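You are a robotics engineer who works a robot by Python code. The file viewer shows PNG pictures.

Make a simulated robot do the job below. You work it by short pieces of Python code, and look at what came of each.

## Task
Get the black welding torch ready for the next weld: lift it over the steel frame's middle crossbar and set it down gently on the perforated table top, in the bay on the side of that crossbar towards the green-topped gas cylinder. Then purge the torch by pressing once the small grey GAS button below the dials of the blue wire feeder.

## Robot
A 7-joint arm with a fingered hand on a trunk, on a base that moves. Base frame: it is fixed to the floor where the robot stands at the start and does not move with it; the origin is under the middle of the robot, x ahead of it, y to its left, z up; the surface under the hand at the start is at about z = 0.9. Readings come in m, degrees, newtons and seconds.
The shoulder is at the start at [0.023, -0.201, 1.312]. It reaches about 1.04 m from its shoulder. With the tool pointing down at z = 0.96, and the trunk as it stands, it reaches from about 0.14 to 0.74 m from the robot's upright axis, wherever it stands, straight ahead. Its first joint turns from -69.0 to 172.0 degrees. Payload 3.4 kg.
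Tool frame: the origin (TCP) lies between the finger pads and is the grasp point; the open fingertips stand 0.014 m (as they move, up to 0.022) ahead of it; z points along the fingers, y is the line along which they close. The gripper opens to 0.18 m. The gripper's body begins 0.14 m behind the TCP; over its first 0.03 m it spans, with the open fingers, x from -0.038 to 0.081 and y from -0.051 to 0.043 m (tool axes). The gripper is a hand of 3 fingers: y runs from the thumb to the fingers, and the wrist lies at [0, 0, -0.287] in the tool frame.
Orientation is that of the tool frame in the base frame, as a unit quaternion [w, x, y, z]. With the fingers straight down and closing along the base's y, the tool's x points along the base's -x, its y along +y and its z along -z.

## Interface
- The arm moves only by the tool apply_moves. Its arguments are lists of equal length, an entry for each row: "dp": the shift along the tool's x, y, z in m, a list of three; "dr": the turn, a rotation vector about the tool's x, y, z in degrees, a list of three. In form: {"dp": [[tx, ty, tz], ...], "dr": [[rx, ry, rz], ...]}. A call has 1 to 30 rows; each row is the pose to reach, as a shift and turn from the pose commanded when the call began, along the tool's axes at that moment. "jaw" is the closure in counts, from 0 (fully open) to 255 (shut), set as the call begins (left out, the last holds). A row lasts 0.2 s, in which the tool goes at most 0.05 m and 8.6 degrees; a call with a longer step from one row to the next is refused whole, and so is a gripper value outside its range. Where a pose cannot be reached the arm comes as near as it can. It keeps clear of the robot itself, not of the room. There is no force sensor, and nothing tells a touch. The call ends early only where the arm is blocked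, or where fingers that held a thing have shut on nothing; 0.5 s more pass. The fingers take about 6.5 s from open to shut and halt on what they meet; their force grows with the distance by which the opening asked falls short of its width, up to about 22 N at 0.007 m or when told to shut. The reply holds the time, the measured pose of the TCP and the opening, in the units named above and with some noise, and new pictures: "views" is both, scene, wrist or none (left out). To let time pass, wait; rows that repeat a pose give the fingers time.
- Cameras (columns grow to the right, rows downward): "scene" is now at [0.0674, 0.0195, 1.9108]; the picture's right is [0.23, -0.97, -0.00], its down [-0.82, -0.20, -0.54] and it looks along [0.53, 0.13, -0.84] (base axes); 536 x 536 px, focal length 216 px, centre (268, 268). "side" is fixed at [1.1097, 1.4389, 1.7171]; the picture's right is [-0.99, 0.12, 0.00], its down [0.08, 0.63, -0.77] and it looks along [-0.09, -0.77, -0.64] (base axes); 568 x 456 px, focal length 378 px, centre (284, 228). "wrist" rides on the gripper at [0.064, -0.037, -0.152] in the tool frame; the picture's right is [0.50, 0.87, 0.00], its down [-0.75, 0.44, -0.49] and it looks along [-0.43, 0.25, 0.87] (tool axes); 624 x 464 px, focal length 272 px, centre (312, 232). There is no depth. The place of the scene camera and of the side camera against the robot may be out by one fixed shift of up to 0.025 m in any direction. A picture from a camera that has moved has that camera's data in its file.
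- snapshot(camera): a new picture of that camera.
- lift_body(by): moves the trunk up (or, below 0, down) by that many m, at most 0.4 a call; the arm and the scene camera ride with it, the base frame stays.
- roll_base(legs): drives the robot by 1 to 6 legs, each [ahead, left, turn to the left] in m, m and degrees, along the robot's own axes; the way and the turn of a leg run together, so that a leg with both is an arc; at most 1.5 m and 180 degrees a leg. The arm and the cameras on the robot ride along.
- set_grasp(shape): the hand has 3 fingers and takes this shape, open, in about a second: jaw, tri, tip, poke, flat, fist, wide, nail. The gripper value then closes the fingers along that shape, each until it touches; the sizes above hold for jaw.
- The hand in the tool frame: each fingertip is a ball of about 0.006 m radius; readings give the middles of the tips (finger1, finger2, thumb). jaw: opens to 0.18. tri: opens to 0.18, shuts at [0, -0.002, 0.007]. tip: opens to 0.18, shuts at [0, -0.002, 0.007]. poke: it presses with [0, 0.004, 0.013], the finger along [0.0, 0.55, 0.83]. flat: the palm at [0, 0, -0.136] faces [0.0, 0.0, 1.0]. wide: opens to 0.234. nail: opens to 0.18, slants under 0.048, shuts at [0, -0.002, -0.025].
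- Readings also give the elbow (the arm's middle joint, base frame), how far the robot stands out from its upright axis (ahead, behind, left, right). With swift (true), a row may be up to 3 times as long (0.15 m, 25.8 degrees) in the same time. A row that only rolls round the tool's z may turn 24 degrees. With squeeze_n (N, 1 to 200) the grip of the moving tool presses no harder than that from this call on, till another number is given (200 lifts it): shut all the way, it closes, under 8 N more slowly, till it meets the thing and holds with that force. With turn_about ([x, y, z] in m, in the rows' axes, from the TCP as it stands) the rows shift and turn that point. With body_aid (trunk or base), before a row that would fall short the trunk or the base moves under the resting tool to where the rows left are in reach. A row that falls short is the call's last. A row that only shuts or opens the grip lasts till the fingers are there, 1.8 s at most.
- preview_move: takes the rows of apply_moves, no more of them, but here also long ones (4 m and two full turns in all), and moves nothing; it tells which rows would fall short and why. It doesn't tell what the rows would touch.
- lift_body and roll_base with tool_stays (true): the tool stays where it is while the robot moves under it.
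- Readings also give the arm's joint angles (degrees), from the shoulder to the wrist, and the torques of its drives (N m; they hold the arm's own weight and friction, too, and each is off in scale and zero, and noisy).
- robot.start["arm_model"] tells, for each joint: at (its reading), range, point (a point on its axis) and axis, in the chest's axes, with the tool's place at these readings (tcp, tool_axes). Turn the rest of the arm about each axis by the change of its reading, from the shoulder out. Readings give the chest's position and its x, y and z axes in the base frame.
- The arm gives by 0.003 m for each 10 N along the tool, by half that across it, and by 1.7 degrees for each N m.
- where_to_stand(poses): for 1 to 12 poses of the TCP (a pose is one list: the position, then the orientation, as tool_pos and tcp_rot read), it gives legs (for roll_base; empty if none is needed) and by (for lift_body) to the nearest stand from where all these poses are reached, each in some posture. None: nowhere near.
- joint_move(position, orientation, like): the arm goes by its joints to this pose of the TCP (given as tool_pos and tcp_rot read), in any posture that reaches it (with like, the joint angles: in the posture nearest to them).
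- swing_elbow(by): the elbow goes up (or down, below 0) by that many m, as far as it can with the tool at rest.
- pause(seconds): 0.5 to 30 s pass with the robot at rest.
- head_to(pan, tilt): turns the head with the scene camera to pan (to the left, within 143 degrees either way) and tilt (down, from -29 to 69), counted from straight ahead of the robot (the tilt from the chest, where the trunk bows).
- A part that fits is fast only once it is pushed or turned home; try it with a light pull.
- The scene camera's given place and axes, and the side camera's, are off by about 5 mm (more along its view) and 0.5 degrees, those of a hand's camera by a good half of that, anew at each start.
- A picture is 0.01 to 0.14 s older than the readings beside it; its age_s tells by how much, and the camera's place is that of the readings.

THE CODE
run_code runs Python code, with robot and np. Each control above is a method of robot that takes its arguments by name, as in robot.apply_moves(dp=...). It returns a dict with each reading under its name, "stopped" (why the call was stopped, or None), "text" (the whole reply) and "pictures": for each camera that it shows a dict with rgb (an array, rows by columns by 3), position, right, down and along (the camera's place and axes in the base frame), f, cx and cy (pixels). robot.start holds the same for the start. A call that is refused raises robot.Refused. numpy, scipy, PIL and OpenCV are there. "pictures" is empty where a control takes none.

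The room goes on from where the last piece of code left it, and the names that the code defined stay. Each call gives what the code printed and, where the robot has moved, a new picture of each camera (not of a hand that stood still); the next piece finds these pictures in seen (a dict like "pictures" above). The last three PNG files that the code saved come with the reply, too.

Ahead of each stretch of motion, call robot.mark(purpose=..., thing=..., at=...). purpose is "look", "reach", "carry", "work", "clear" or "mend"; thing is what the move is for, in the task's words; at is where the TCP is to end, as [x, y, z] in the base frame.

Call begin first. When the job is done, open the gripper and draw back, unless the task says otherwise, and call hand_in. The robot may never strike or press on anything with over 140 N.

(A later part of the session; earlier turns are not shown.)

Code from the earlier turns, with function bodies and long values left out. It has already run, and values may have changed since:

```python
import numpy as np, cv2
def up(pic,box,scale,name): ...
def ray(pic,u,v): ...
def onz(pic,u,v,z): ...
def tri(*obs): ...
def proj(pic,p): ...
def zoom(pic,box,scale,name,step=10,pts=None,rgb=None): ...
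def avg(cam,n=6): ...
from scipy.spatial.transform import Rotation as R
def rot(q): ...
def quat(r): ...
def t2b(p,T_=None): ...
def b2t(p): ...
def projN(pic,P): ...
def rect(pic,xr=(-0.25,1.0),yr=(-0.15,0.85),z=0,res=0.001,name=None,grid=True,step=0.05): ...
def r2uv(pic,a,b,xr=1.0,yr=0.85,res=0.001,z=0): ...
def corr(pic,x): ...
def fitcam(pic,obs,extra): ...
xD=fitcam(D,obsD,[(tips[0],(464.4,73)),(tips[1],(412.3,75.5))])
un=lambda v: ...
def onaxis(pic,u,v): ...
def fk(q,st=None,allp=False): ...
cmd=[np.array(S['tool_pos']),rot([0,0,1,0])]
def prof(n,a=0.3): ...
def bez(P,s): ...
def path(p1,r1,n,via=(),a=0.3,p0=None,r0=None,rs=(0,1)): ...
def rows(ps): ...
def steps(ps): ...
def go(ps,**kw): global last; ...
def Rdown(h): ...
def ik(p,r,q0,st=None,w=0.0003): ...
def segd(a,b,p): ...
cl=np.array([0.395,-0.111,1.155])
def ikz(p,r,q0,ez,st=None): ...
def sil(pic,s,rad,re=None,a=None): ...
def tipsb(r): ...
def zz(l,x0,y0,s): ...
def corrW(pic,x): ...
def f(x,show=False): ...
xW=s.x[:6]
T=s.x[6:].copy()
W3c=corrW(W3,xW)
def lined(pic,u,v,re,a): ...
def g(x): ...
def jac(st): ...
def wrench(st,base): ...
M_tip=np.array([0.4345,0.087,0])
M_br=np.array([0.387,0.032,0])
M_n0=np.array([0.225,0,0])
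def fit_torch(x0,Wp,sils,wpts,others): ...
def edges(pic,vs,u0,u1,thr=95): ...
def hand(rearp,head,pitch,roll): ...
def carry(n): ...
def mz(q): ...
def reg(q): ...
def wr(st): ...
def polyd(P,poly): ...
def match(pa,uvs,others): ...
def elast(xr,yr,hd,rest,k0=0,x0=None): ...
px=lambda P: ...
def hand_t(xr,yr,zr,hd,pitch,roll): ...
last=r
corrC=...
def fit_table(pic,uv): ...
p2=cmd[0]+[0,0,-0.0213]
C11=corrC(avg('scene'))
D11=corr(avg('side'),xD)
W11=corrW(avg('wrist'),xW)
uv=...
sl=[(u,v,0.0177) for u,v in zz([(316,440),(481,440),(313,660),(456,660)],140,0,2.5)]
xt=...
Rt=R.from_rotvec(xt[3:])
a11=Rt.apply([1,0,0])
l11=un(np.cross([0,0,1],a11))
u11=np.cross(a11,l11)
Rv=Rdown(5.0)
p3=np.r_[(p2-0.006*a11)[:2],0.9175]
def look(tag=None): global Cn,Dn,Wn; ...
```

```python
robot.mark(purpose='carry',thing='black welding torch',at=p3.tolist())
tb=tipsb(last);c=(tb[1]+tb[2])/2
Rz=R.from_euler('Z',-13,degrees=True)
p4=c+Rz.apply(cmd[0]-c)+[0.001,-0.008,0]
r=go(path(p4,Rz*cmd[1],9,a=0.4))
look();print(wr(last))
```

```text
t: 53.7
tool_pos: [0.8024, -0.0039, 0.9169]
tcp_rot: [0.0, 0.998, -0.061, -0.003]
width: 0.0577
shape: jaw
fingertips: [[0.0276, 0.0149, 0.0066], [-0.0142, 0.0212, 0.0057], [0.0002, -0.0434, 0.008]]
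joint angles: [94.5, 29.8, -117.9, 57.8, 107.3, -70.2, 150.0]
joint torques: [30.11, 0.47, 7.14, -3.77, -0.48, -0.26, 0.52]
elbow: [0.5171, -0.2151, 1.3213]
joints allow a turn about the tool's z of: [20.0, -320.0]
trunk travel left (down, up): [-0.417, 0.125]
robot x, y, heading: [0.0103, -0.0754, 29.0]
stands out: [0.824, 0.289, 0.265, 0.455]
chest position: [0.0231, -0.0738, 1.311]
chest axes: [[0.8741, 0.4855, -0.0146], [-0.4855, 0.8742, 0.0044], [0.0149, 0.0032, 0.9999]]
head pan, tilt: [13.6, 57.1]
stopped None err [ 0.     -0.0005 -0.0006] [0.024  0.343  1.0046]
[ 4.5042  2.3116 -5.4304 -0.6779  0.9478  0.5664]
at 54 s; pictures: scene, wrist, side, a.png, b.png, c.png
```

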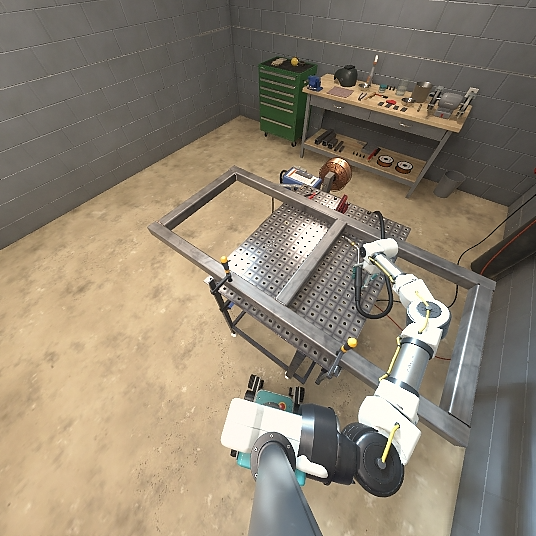

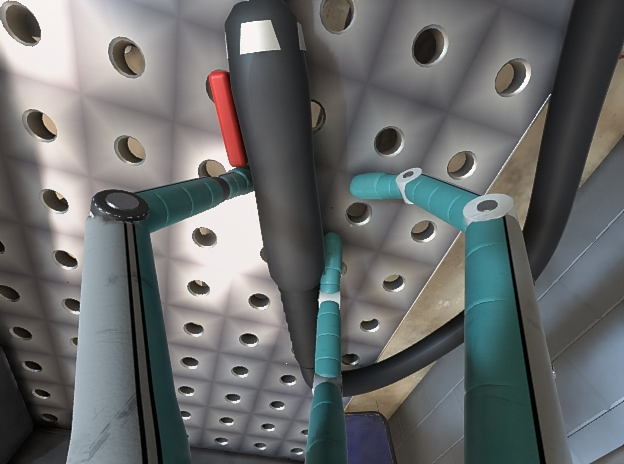

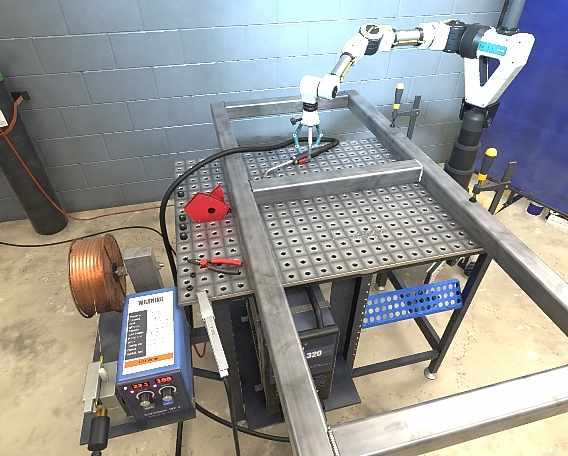

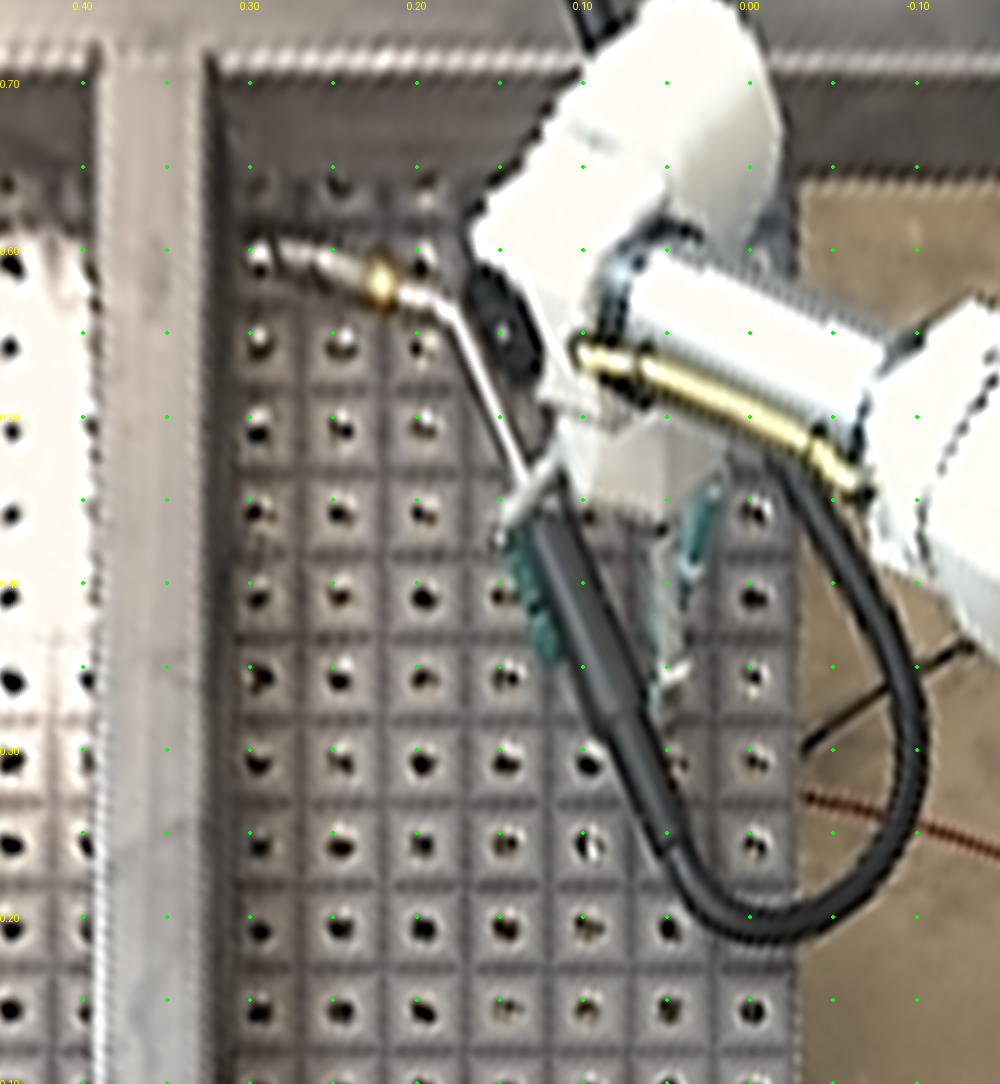

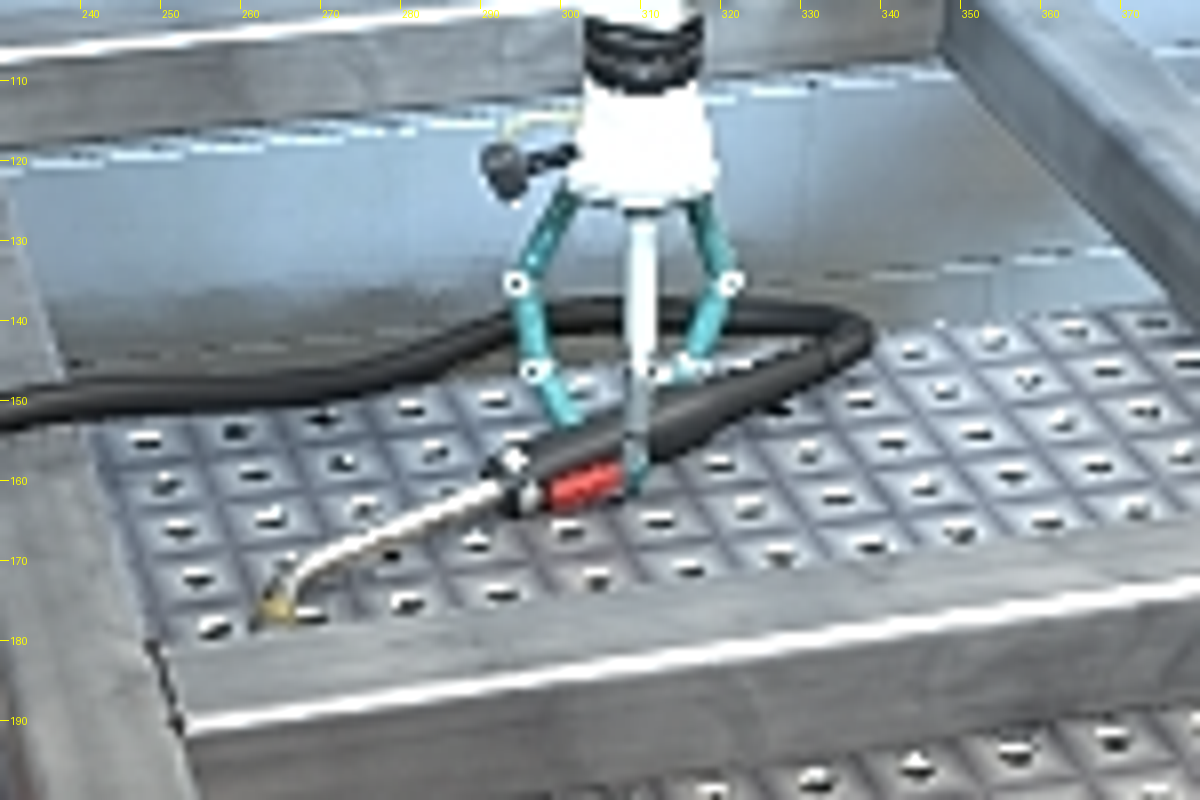

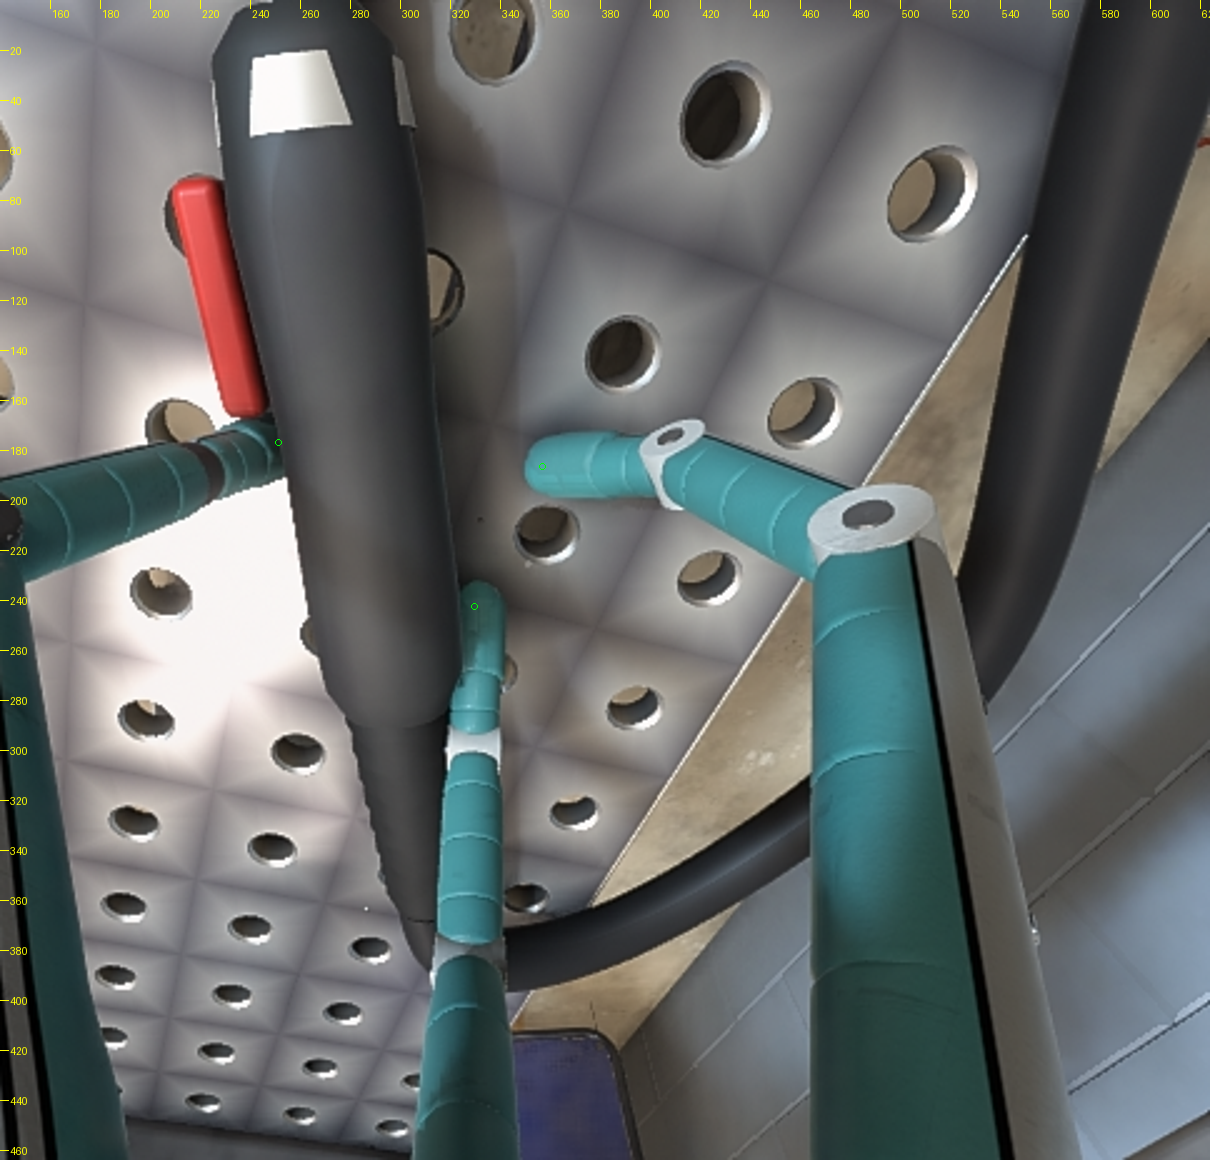

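```python
tb=tipsb(last);c=(tb[1]+tb[2])/2
hd=21.8+6.8;aa=np.array([np.cos(np.radians(hd)),np.sin(np.radians(hd)),0])
Rr_=Rdown(hd-8)
p5=c+0.004*aa+Rr_.apply([0,0.013,0]);p5[2]=0.9185
print(b2t(c),b2t(p5))
robot.mark(purpose='clear',thing='black welding torch',at=[float(p5[0]),float(p5[1]),1.0])
r=go(path(p5,Rr_,11,a=0.45),jaw=118)
look();print(wr(last))
```

```text
[0.3426 0.0906 0.0115] [0.3494 0.0794 0.0199]
t: 56.4
tool_pos: [0.8045, -0.0016, 0.9202]
tcp_rot: [0.001, 0.984, 0.177, 0.0]
width: 0.0976
shape: jaw
fingertips: [[0.0466, 0.0273, 0.0065], [-0.0478, 0.0285, 0.0075], [0.0009, -0.0552, 0.0074]]
joint angles: [93.5, 29.6, -115.7, 56.9, 105.5, -71.4, 122.7]
joint torques: [28.81, 0.3, 6.63, -2.86, -0.78, -0.01, -0.02]
elbow: [0.5157, -0.2154, 1.3175]
joints allow a turn about the tool's z of: [50.0, -290.0]
trunk travel left (down, up): [-0.417, 0.125]
robot x, y, heading: [0.0103, -0.0754, 29.0]
stands out: [0.818, 0.289, 0.265, 0.453]
chest position: [0.0221, -0.0747, 1.3109]
chest axes: [[0.8741, 0.4855, -0.014], [-0.4855, 0.8742, 0.0043], [0.0143, 0.003, 0.9999]]
head pan, tilt: [13.6, 57.1]
stopped None err [-0.0003  0.0007  0.0017] [-0.1128 -0.0205 -0.2056]
[ 5.5375  2.9612 -3.1381 -0.9027  1.6185  0.0173]
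at 56 s; pictures: scene, wrist, side, a.png, b.png, c.png
```

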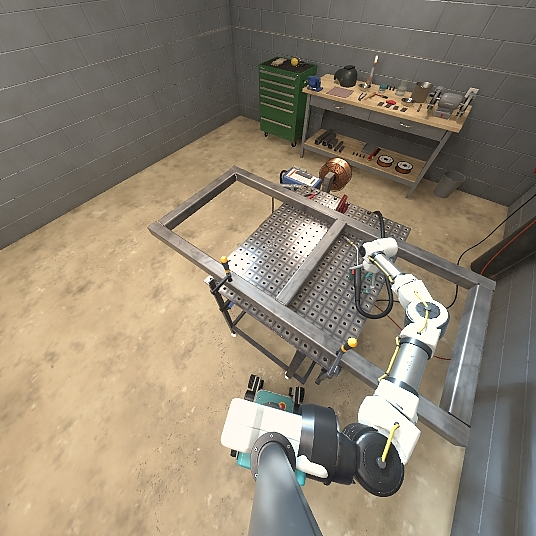

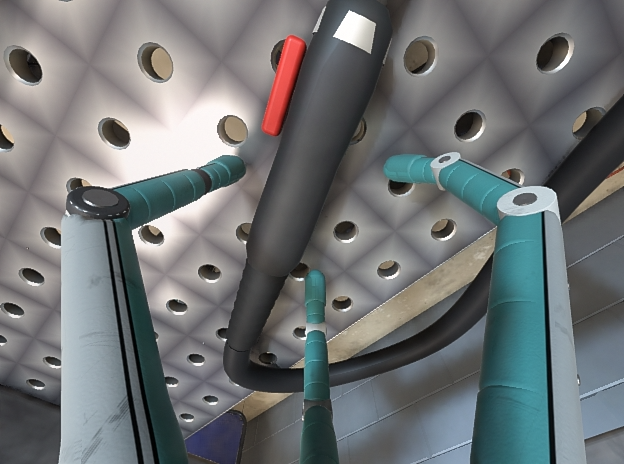

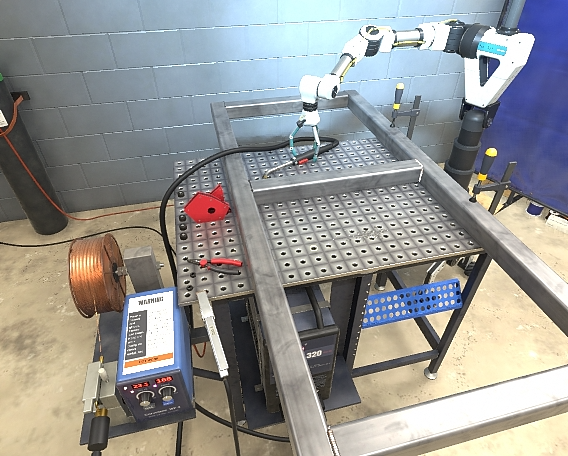

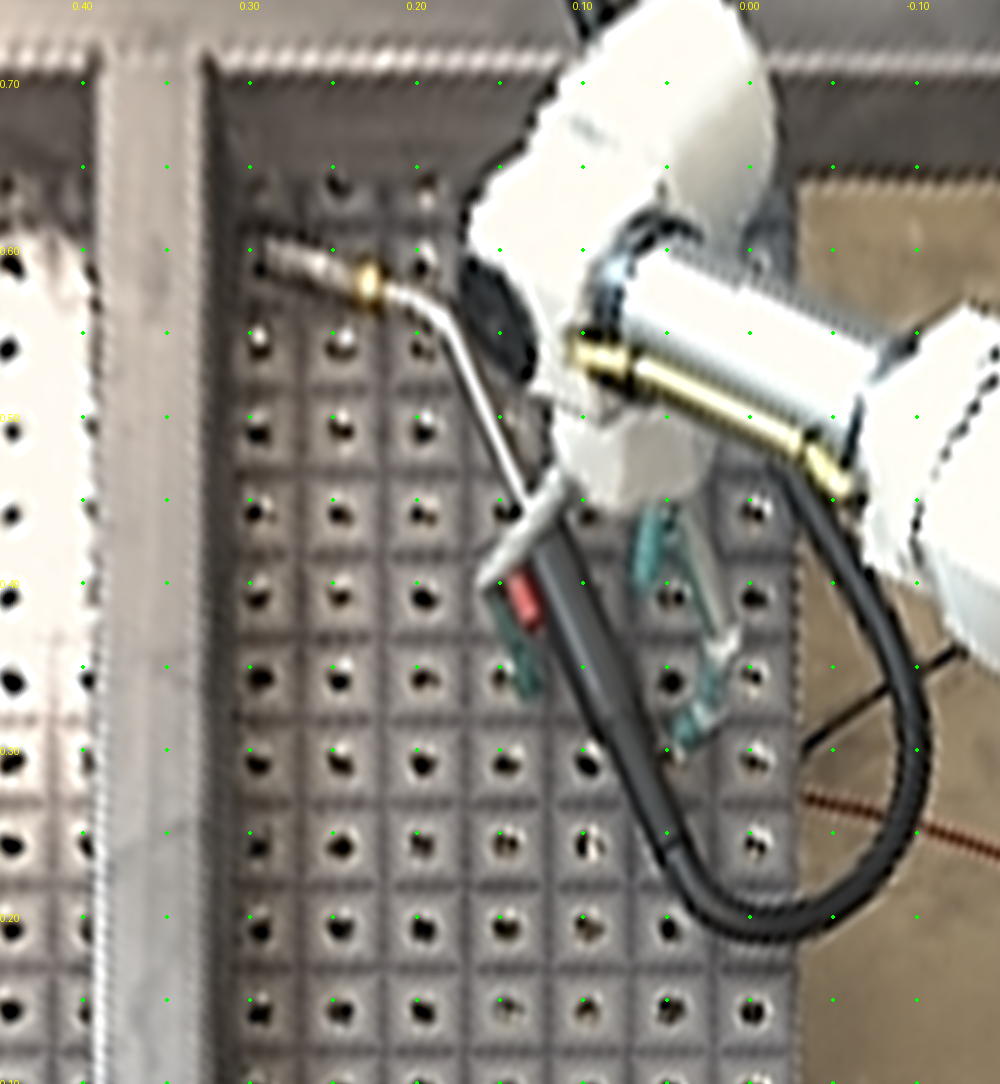

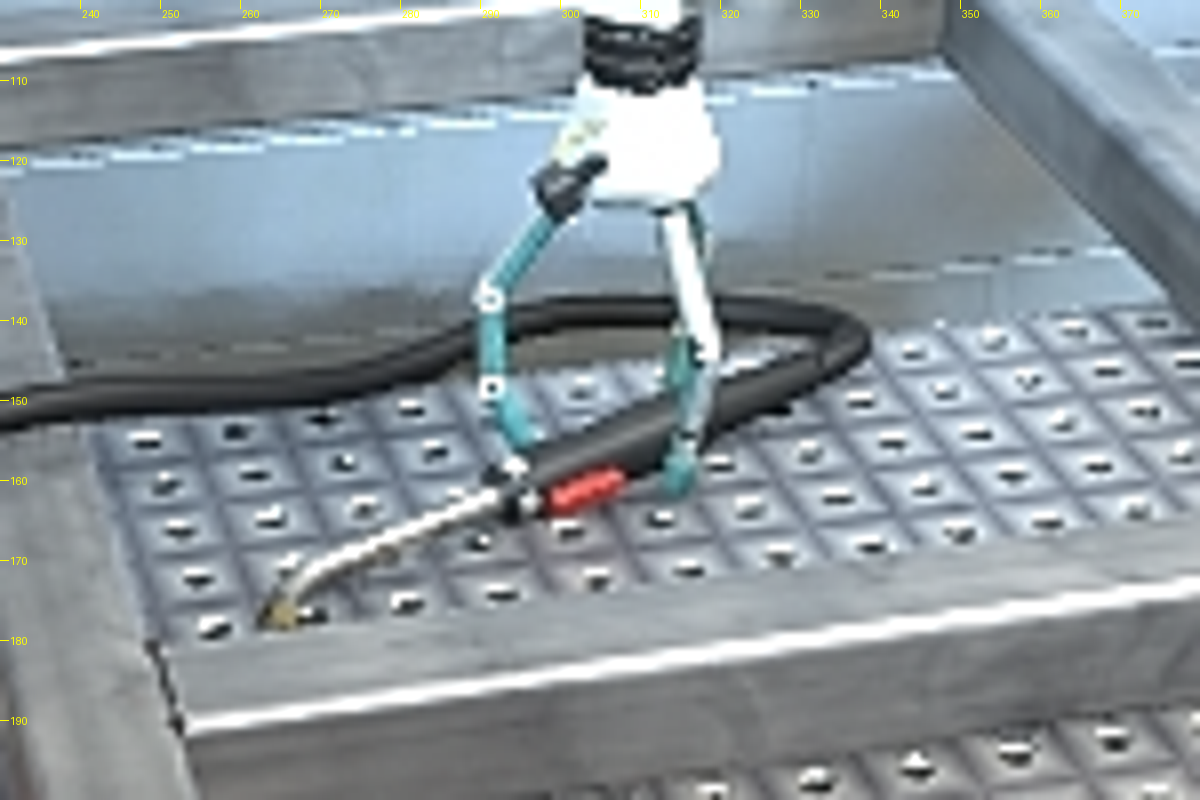

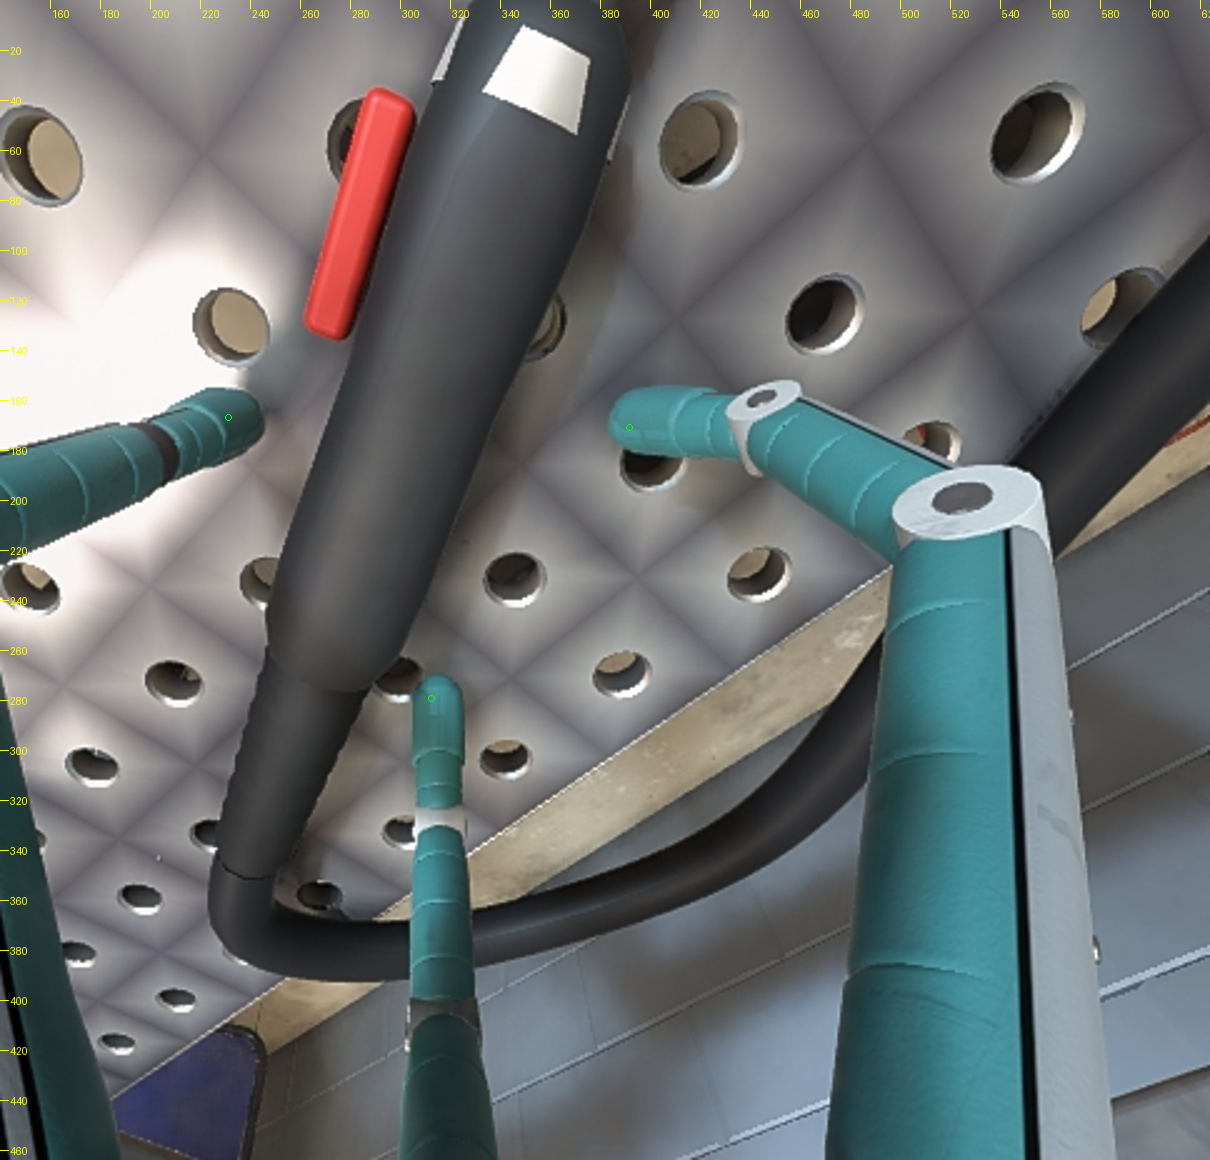

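```python
Crel,Drel,Wrel=Cn,Dn,Wn
zoom(Cn,(260,150,370,220),10,'a.png')
zoom(Dn,(60,270,260,456),6,'b.png')
rect(Cn,xr=(-1.5,3.0),yr=(-1.2,3.5),z=-0.9,res=0.004,name='c.png',step=0.25)
```

```text
at 56 s; pictures: a.png, b.png, c.png
```

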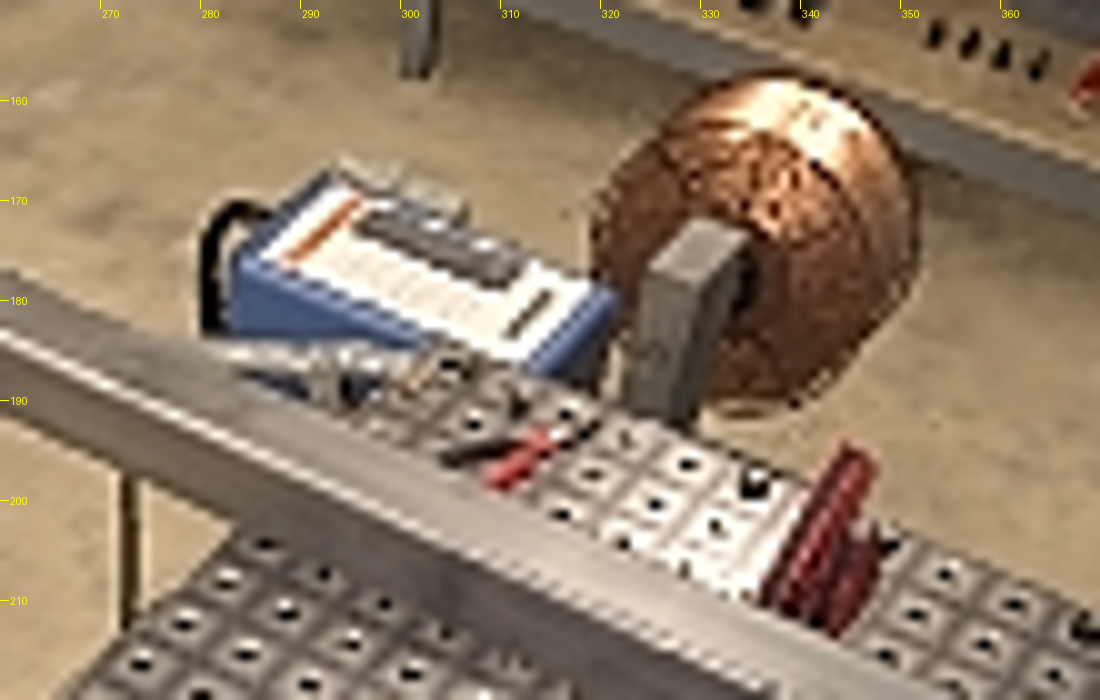

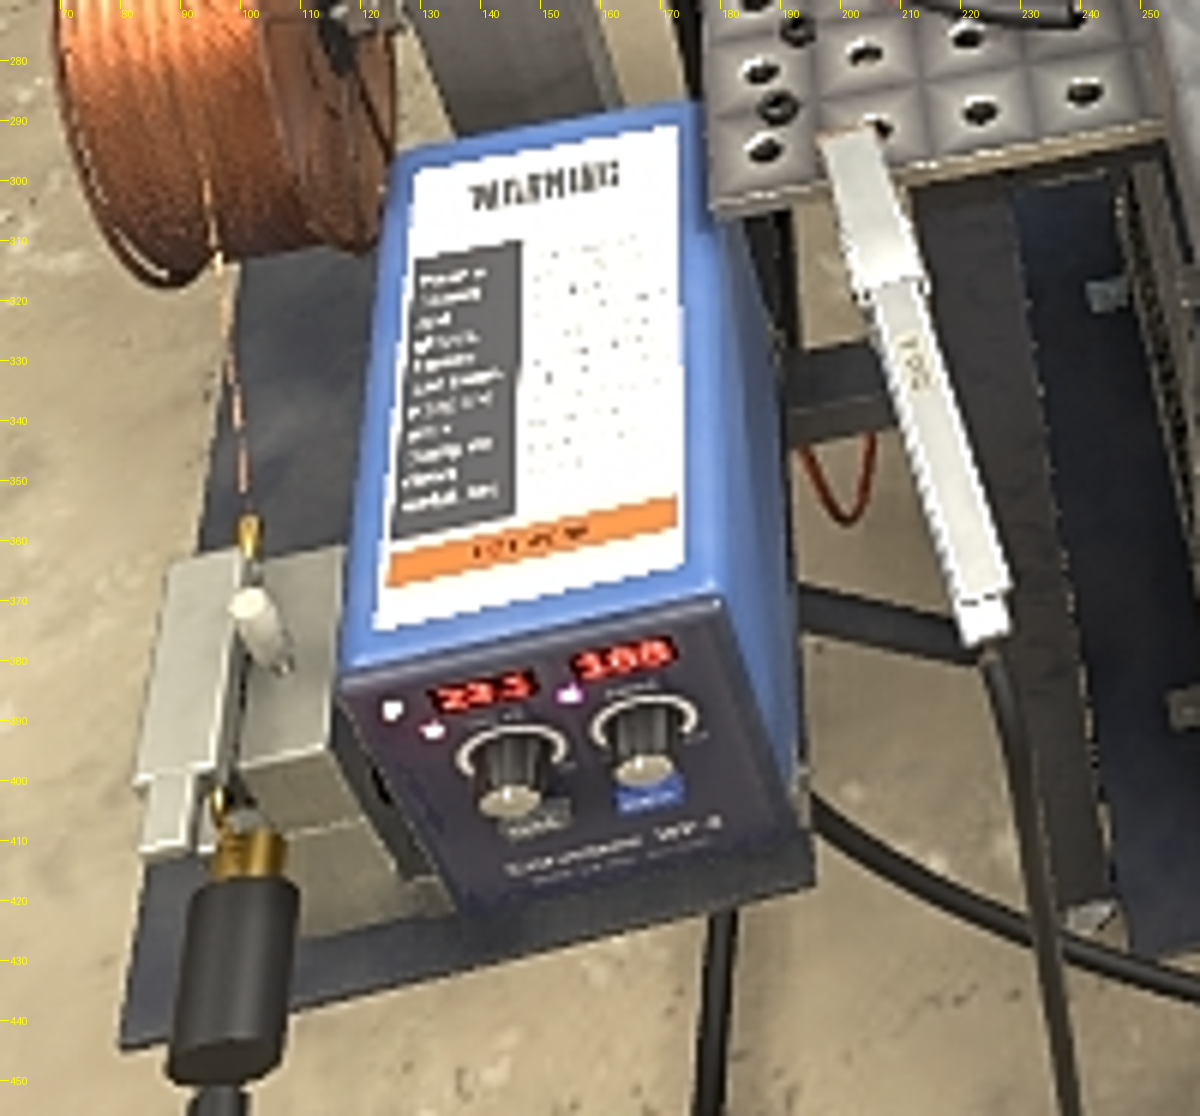

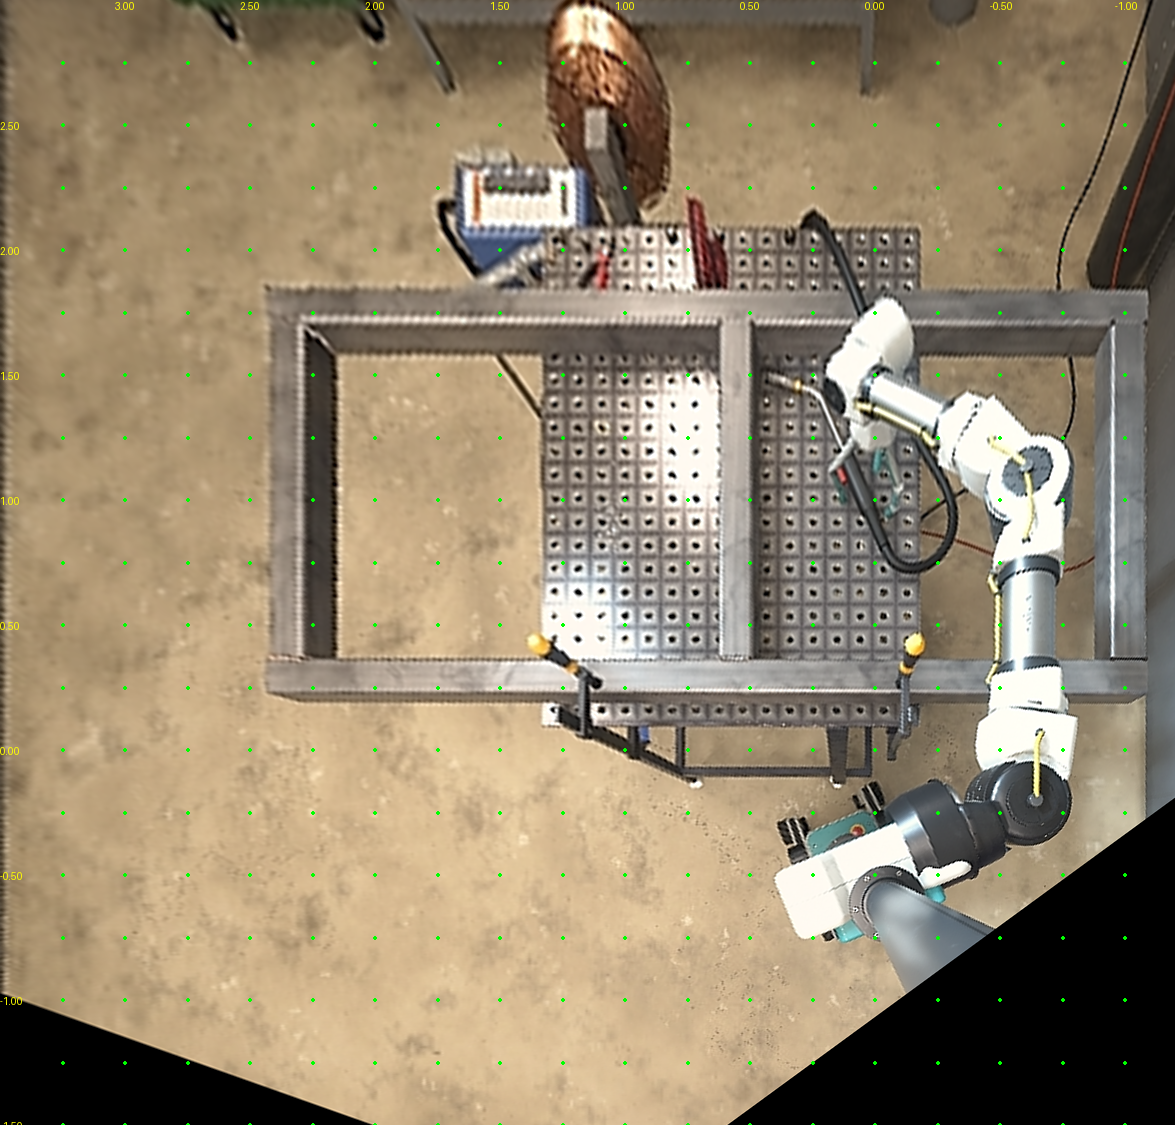

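```python
for n,o in {'top front near':((Dn,180,368.5),(Cn,283,175.5)),'top front far':((Dn,116.5,382.5),(Cn,293,166.8)),'orange near':((Dn,172.8,355),(Cn,288.3,176)),'orange far':((Dn,124.5,365),(Cn,296,169.5)),'top rear far':((Dn,125.5,295),(Cn,321.5,179.3))}.items():
    p,e=tri(*o);print(n,p,e,b2t(p))
def onY(pic,u,v,Y):
    o,d=ray(pic,u,v);n=np.array([-np.sin(T[3]),np.cos(T[3]),0]);return o+d*((t2b([0,Y])-o)@n)/(d@n)
for Y in(0.96,0.97,0.98): print('gas',b2t(onY(Dn,149,407.5,Y)),'inch',b2t(onY(Dn,168.5,403,Y)),'bottom',b2t(onY(Dn,192,408,Y)))
print('frame end',b2t(onz(Cn,148,227,0.97)),b2t(onz(Cn,236,166,0.97)))
print('behind',[b2t(onz(Dn,u,v,0)).round(2) for u,v in[(495,215),(535,215),(548,224),(567,231)]])
zoom(Dn,(440,0,568,260),4.5,'a.png')
```

```text
top front near [1.2766 0.9461 0.8877] [0.0003, 0.0003] [ 0.9303  0.9652 -0.0109]
top front far [1.4205 0.9628 0.8881] [0.002, 0.002] [ 1.0751  0.9647 -0.0105]
orange near [1.297  0.9087 0.89  ] [0.0006, 0.0006] [ 0.9461  0.9256 -0.0087]
orange far [1.4096 0.9207 0.8881] [0.0005, 0.0005] [ 1.0593  0.9242 -0.0105]
top rear far [1.4509 0.6945 0.8834] [0.0012, 0.0012] [ 1.0735  0.6947 -0.0153]
gas [ 1.0356  0.96   -0.1668] inch [ 0.9862  0.96   -0.1668] bottom [ 0.9339  0.96   -0.2218]
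gas [ 1.0313  0.97   -0.1482] inch [ 0.9828  0.97   -0.1482] bottom [ 0.9314  0.97   -0.2021]
gas [ 1.0269  0.98   -0.1295] inch [ 0.9793  0.98   -0.1295] bottom [ 0.929   0.98   -0.1825]
frame end [-0.0823  1.2725  0.0714] [0.7155 1.2592 0.0714]
behind [array([-1.25, -0.3 , -0.9 ]), array([-1.54, -0.23, -0.9 ]), array([-1.55, -0.12, -0.9 ]), array([-1.62, -0.02, -0.9 ])]
at 56 s; pictures: a.png
```

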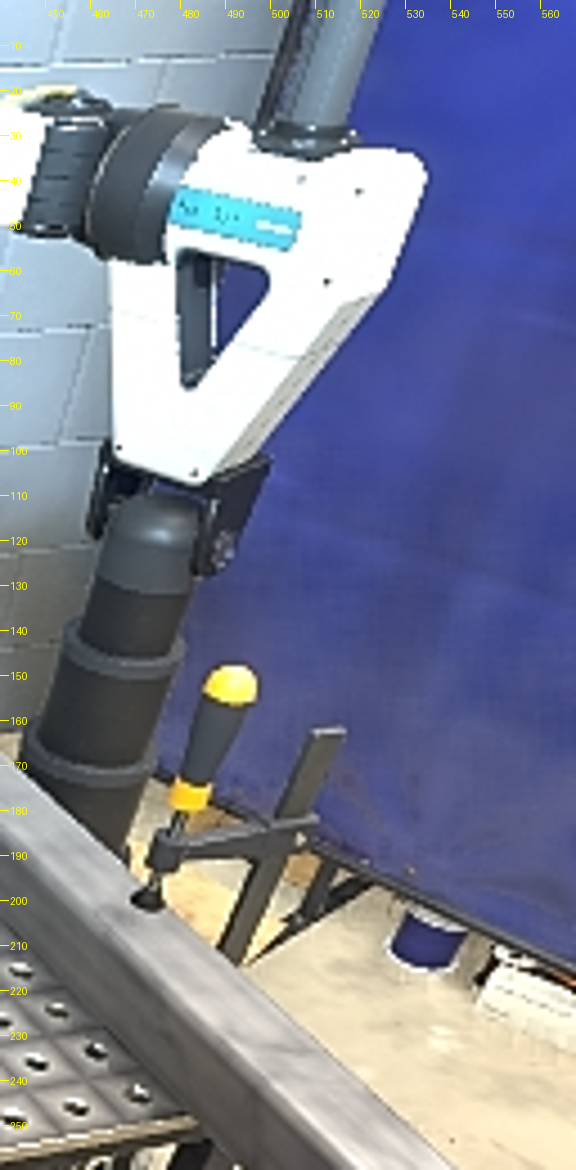

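```python
def Rpoint(head,down):
    h,d=np.radians(head),np.radians(down);f_=np.array([np.cos(h),np.sin(h),0]);z=np.cos(d)*f_+[0,0,-np.sin(d)];y=np.sin(d)*f_+[0,0,np.cos(d)]
    return R.from_matrix(np.c_[np.cross(y,z),y,z])
bx,by,bh=last['robot x, y, heading'];Rb=R.from_euler('Z',bh,degrees=True)
ptr=np.array([bx,by,0])+Rb.apply([0.70,-0.17,1.26]);Rtr=Rpoint(bh,52)
ps=path(ptr,Rtr,22,via=[cmd[0]+[0,0,0.2]],rs=(0.17,1));print(steps(ps))
q=np.array(last['joint angles'])
for p,r_ in ps[1::2]:
    q,e=ik(p,r_,q,last);_,_,Jp=fk(q,last,True)
    print(p,q.round(0),Jp[3].round(2),round(min(segd(Jp[1],Jp[3],cl),segd(Jp[3],Jp[5],cl)),3))
print(robot.preview_move(**rows(ps))['text'])
def leg(a,b):
    th_=np.radians(b[2]-a[2]);k=np.sinc(th_/2/np.pi);an=np.radians(a[2])+th_/2
    d_=np.array(b[:2])-a[:2];return [float((np.cos(an)*d_[0]+np.sin(an)*d_[1])/k),float((-np.sin(an)*d_[0]+np.cos(an)*d_[1])/k),float(b[2]-a[2])]
def along(a,l_,s_):
    th_=np.radians(l_[2])*s_;k=np.sinc(th_/2/np.pi)*s_;an=np.radians(a[2])+th_/2
    return np.array([a[0]+k*(np.cos(an)*l_[0]-np.sin(an)*l_[1]),a[1]+k*(np.sin(an)*l_[0]+np.cos(an)*l_[1]),a[2]+l_[2]*s_])
st0=np.r_[b2t([bx,by,0])[:2],bh-np.degrees(T[3])]
wp=[st0,np.array([-0.62,0.27,60]),np.array([-0.56,1.25,88]),np.array([0.0,1.80,2]),np.array([1.06,1.84,-50])]
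legs=[leg(a,b) for a,b in zip(wp[:-1],wp[1:])];print(np.round(legs,3))
obst=np.array([[-0.157,0.161],[-0.149,0.141],[-0.129,0.133],[-0.149,0.181],[-0.16,0.72],[-0.18,0.62],[-0.18,0.02]]+[[-0.125,y] for y in np.arange(0.03,0.78,0.02)]+[[-0.085,y] for y in np.arange(0.78,1.28,0.02)]+[[x,1.275] for x in np.arange(-0.085,0.73,0.02)]+[[x,1.25] for x in np.arange(0.75,1.2,0.05)])
for a,l_ in zip(wp[:-1],legs):
    out=[]
    for s_ in np.linspace(0,1,15):
        x_,y_,h_=along(a,l_,s_);c_,s2_=np.cos(np.radians(h_)),np.sin(np.radians(h_));d_=obst-[x_,y_];loc=np.c_[c_*d_[:,0]+s2_*d_[:,1],-s2_*d_[:,0]+c_*d_[:,1]]
        out.append(np.linalg.norm(np.maximum(np.abs(np.delete(loc,6,0))-[0.255,0.215],0),axis=1).min())
    print(np.round(out,2))
```

```text
(np.float64(0.025392311735534797), np.float64(8.11184328015815))
[ 0.8048 -0.0023  0.9223] [  93.   29. -115.   55.  106.  -72.  121.] [ 0.52 -0.21  1.31] 0.19
[ 0.8044 -0.0018  0.9446] [  95.   29. -115.   56.  106.  -74.  122.] [ 0.52 -0.22  1.32] 0.199
[0.8017 0.0014 0.9872] [  99.   30. -115.   59.  107.  -77.  123.] [ 0.52 -0.22  1.35] 0.215
[0.7955 0.0087 1.0354] [ 105.   34. -116.   72.  100.  -76.  118.] [ 0.51 -0.25  1.38] 0.242
[0.7859 0.02   1.0817] [ 111.   37. -117.   83.   94.  -75.  112.] [ 0.51 -0.27  1.41] 0.262
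[0.7729 0.0353 1.126 ] [ 115.   39. -117.   92.   89.  -74.  104.] [ 0.5  -0.29  1.43] 0.277
[0.7565 0.0546 1.1684] [ 119.   41. -117.   99.   85.  -73.   96.] [ 0.49 -0.31  1.45] 0.288
[0.7368 0.0778 1.2087] [ 123.   42. -116.  106.   81.  -71.   86.] [ 0.48 -0.32  1.46] 0.296
[0.7175 0.1005 1.2414] [ 125.   43. -114.  110.   79.  -69.   77.] [ 0.47 -0.33  1.47] 0.301
[0.7068 0.1131 1.2574] [ 126.   43. -114.  111.   79.  -68.   72.] [ 0.47 -0.33  1.47] 0.303
[0.705  0.1153 1.26  ] [ 126.   43. -113.  111.   79.  -68.   71.] [ 0.47 -0.33  1.48] 0.303
every row is in reach
fingertips at the last pose, as now bent (base frame): [[0.704, 0.169, 1.272], [0.751, 0.087, 1.272], [0.67, 0.097, 1.221]]
[[ -0.019   0.245  37.808]
 [  0.968   0.215  28.   ]
 [  0.864  -0.008 -86.   ]
 [  0.986   0.484 -52.   ]]
[0.02 0.01 0.02 0.02 0.02 0.01 0.02 0.04 0.07 0.09 0.11 0.12 0.14 0.16
 0.18]
[0.18 0.17 0.12 0.09 0.1  0.11 0.13 0.15 0.17 0.18 0.19 0.2  0.22 0.24
 0.26]
[0.26 0.25 0.25 0.25 0.25 0.25 0.25 0.25 0.26 0.26 0.27 0.28 0.29 0.3
 0.31]
[0.31 0.34 0.35 0.36 0.37 0.37 0.37 0.37 0.36 0.35 0.36 0.34 0.31 0.29
 0.26]
at 56 s; pictures: scene, wrist, side
```

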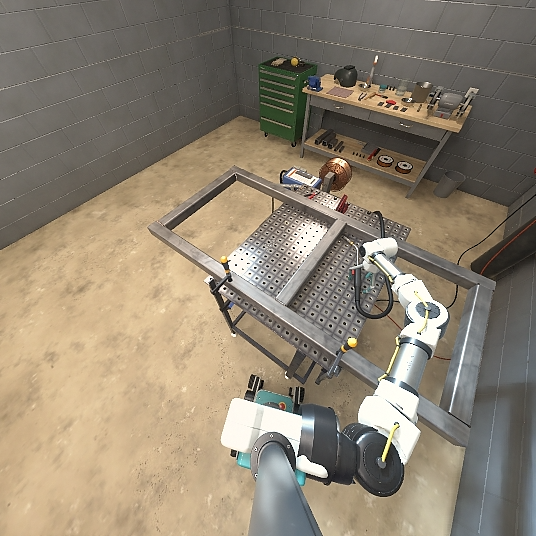

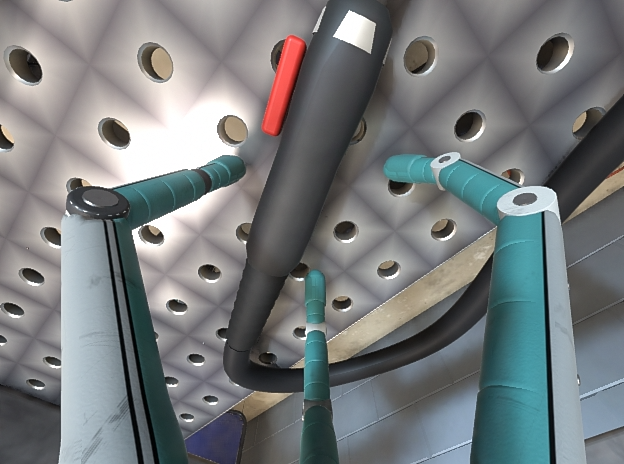

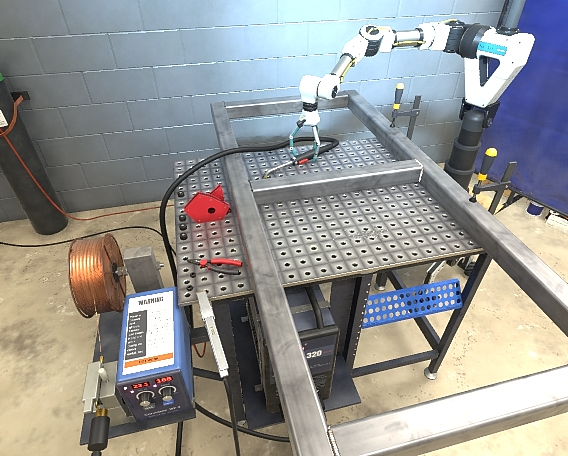

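```python
robot.mark(purpose='clear',thing='black welding torch',at=ptr.tolist())
r=go(ps)
Cn=corrC(avg('scene',10));Dn=corr(avg('side'),xD);Wn=corrW(avg('wrist'),xW)
rect(Cn,xr=(0.1,0.75),yr=(-0.15,0.45),z=0.01,res=0.0006,name='a.png');zoom(Dn,(230,100,380,200),8,'b.png');rect(Wn,xr=(0.1,0.75),yr=(-0.15,0.45),z=0.01,res=0.0006,name='c.png')
```

```text
t: 61.7
tool_pos: [0.7039, 0.1169, 1.261]
tcp_rot: [0.165, 0.48, 0.814, 0.282]
width: 0.0976
shape: jaw
fingertips: [[0.0466, 0.0273, 0.0065], [-0.0478, 0.0285, 0.0075], [0.0009, -0.0552, 0.0074]]
joint angles: [128.0, 42.8, -115.1, 112.2, 78.9, -66.8, 71.7]
joint torques: [19.59, -4.11, 9.02, -4.31, -1.07, 0.05, -0.03]
elbow: [0.4632, -0.3267, 1.4834]
joints allow a turn about the tool's z of: [100.0, -240.0]
trunk travel left (down, up): [-0.417, 0.125]
robot x, y, heading: [0.0102, -0.0754, 29.0]
stands out: [0.733, 0.29, 0.265, 0.527]
chest position: [0.0205, -0.0745, 1.3097]
chest axes: [[0.8741, 0.4855, -0.0132], [-0.4855, 0.8742, 0.0041], [0.0135, 0.0028, 0.9999]]
head pan, tilt: [13.6, 57.1]
stopped None err [-0.0011  0.0016  0.001 ] [ 0.1756 -0.0686 -0.0126]
at 62 s; pictures: scene, wrist, side, a.png, b.png, c.png
```

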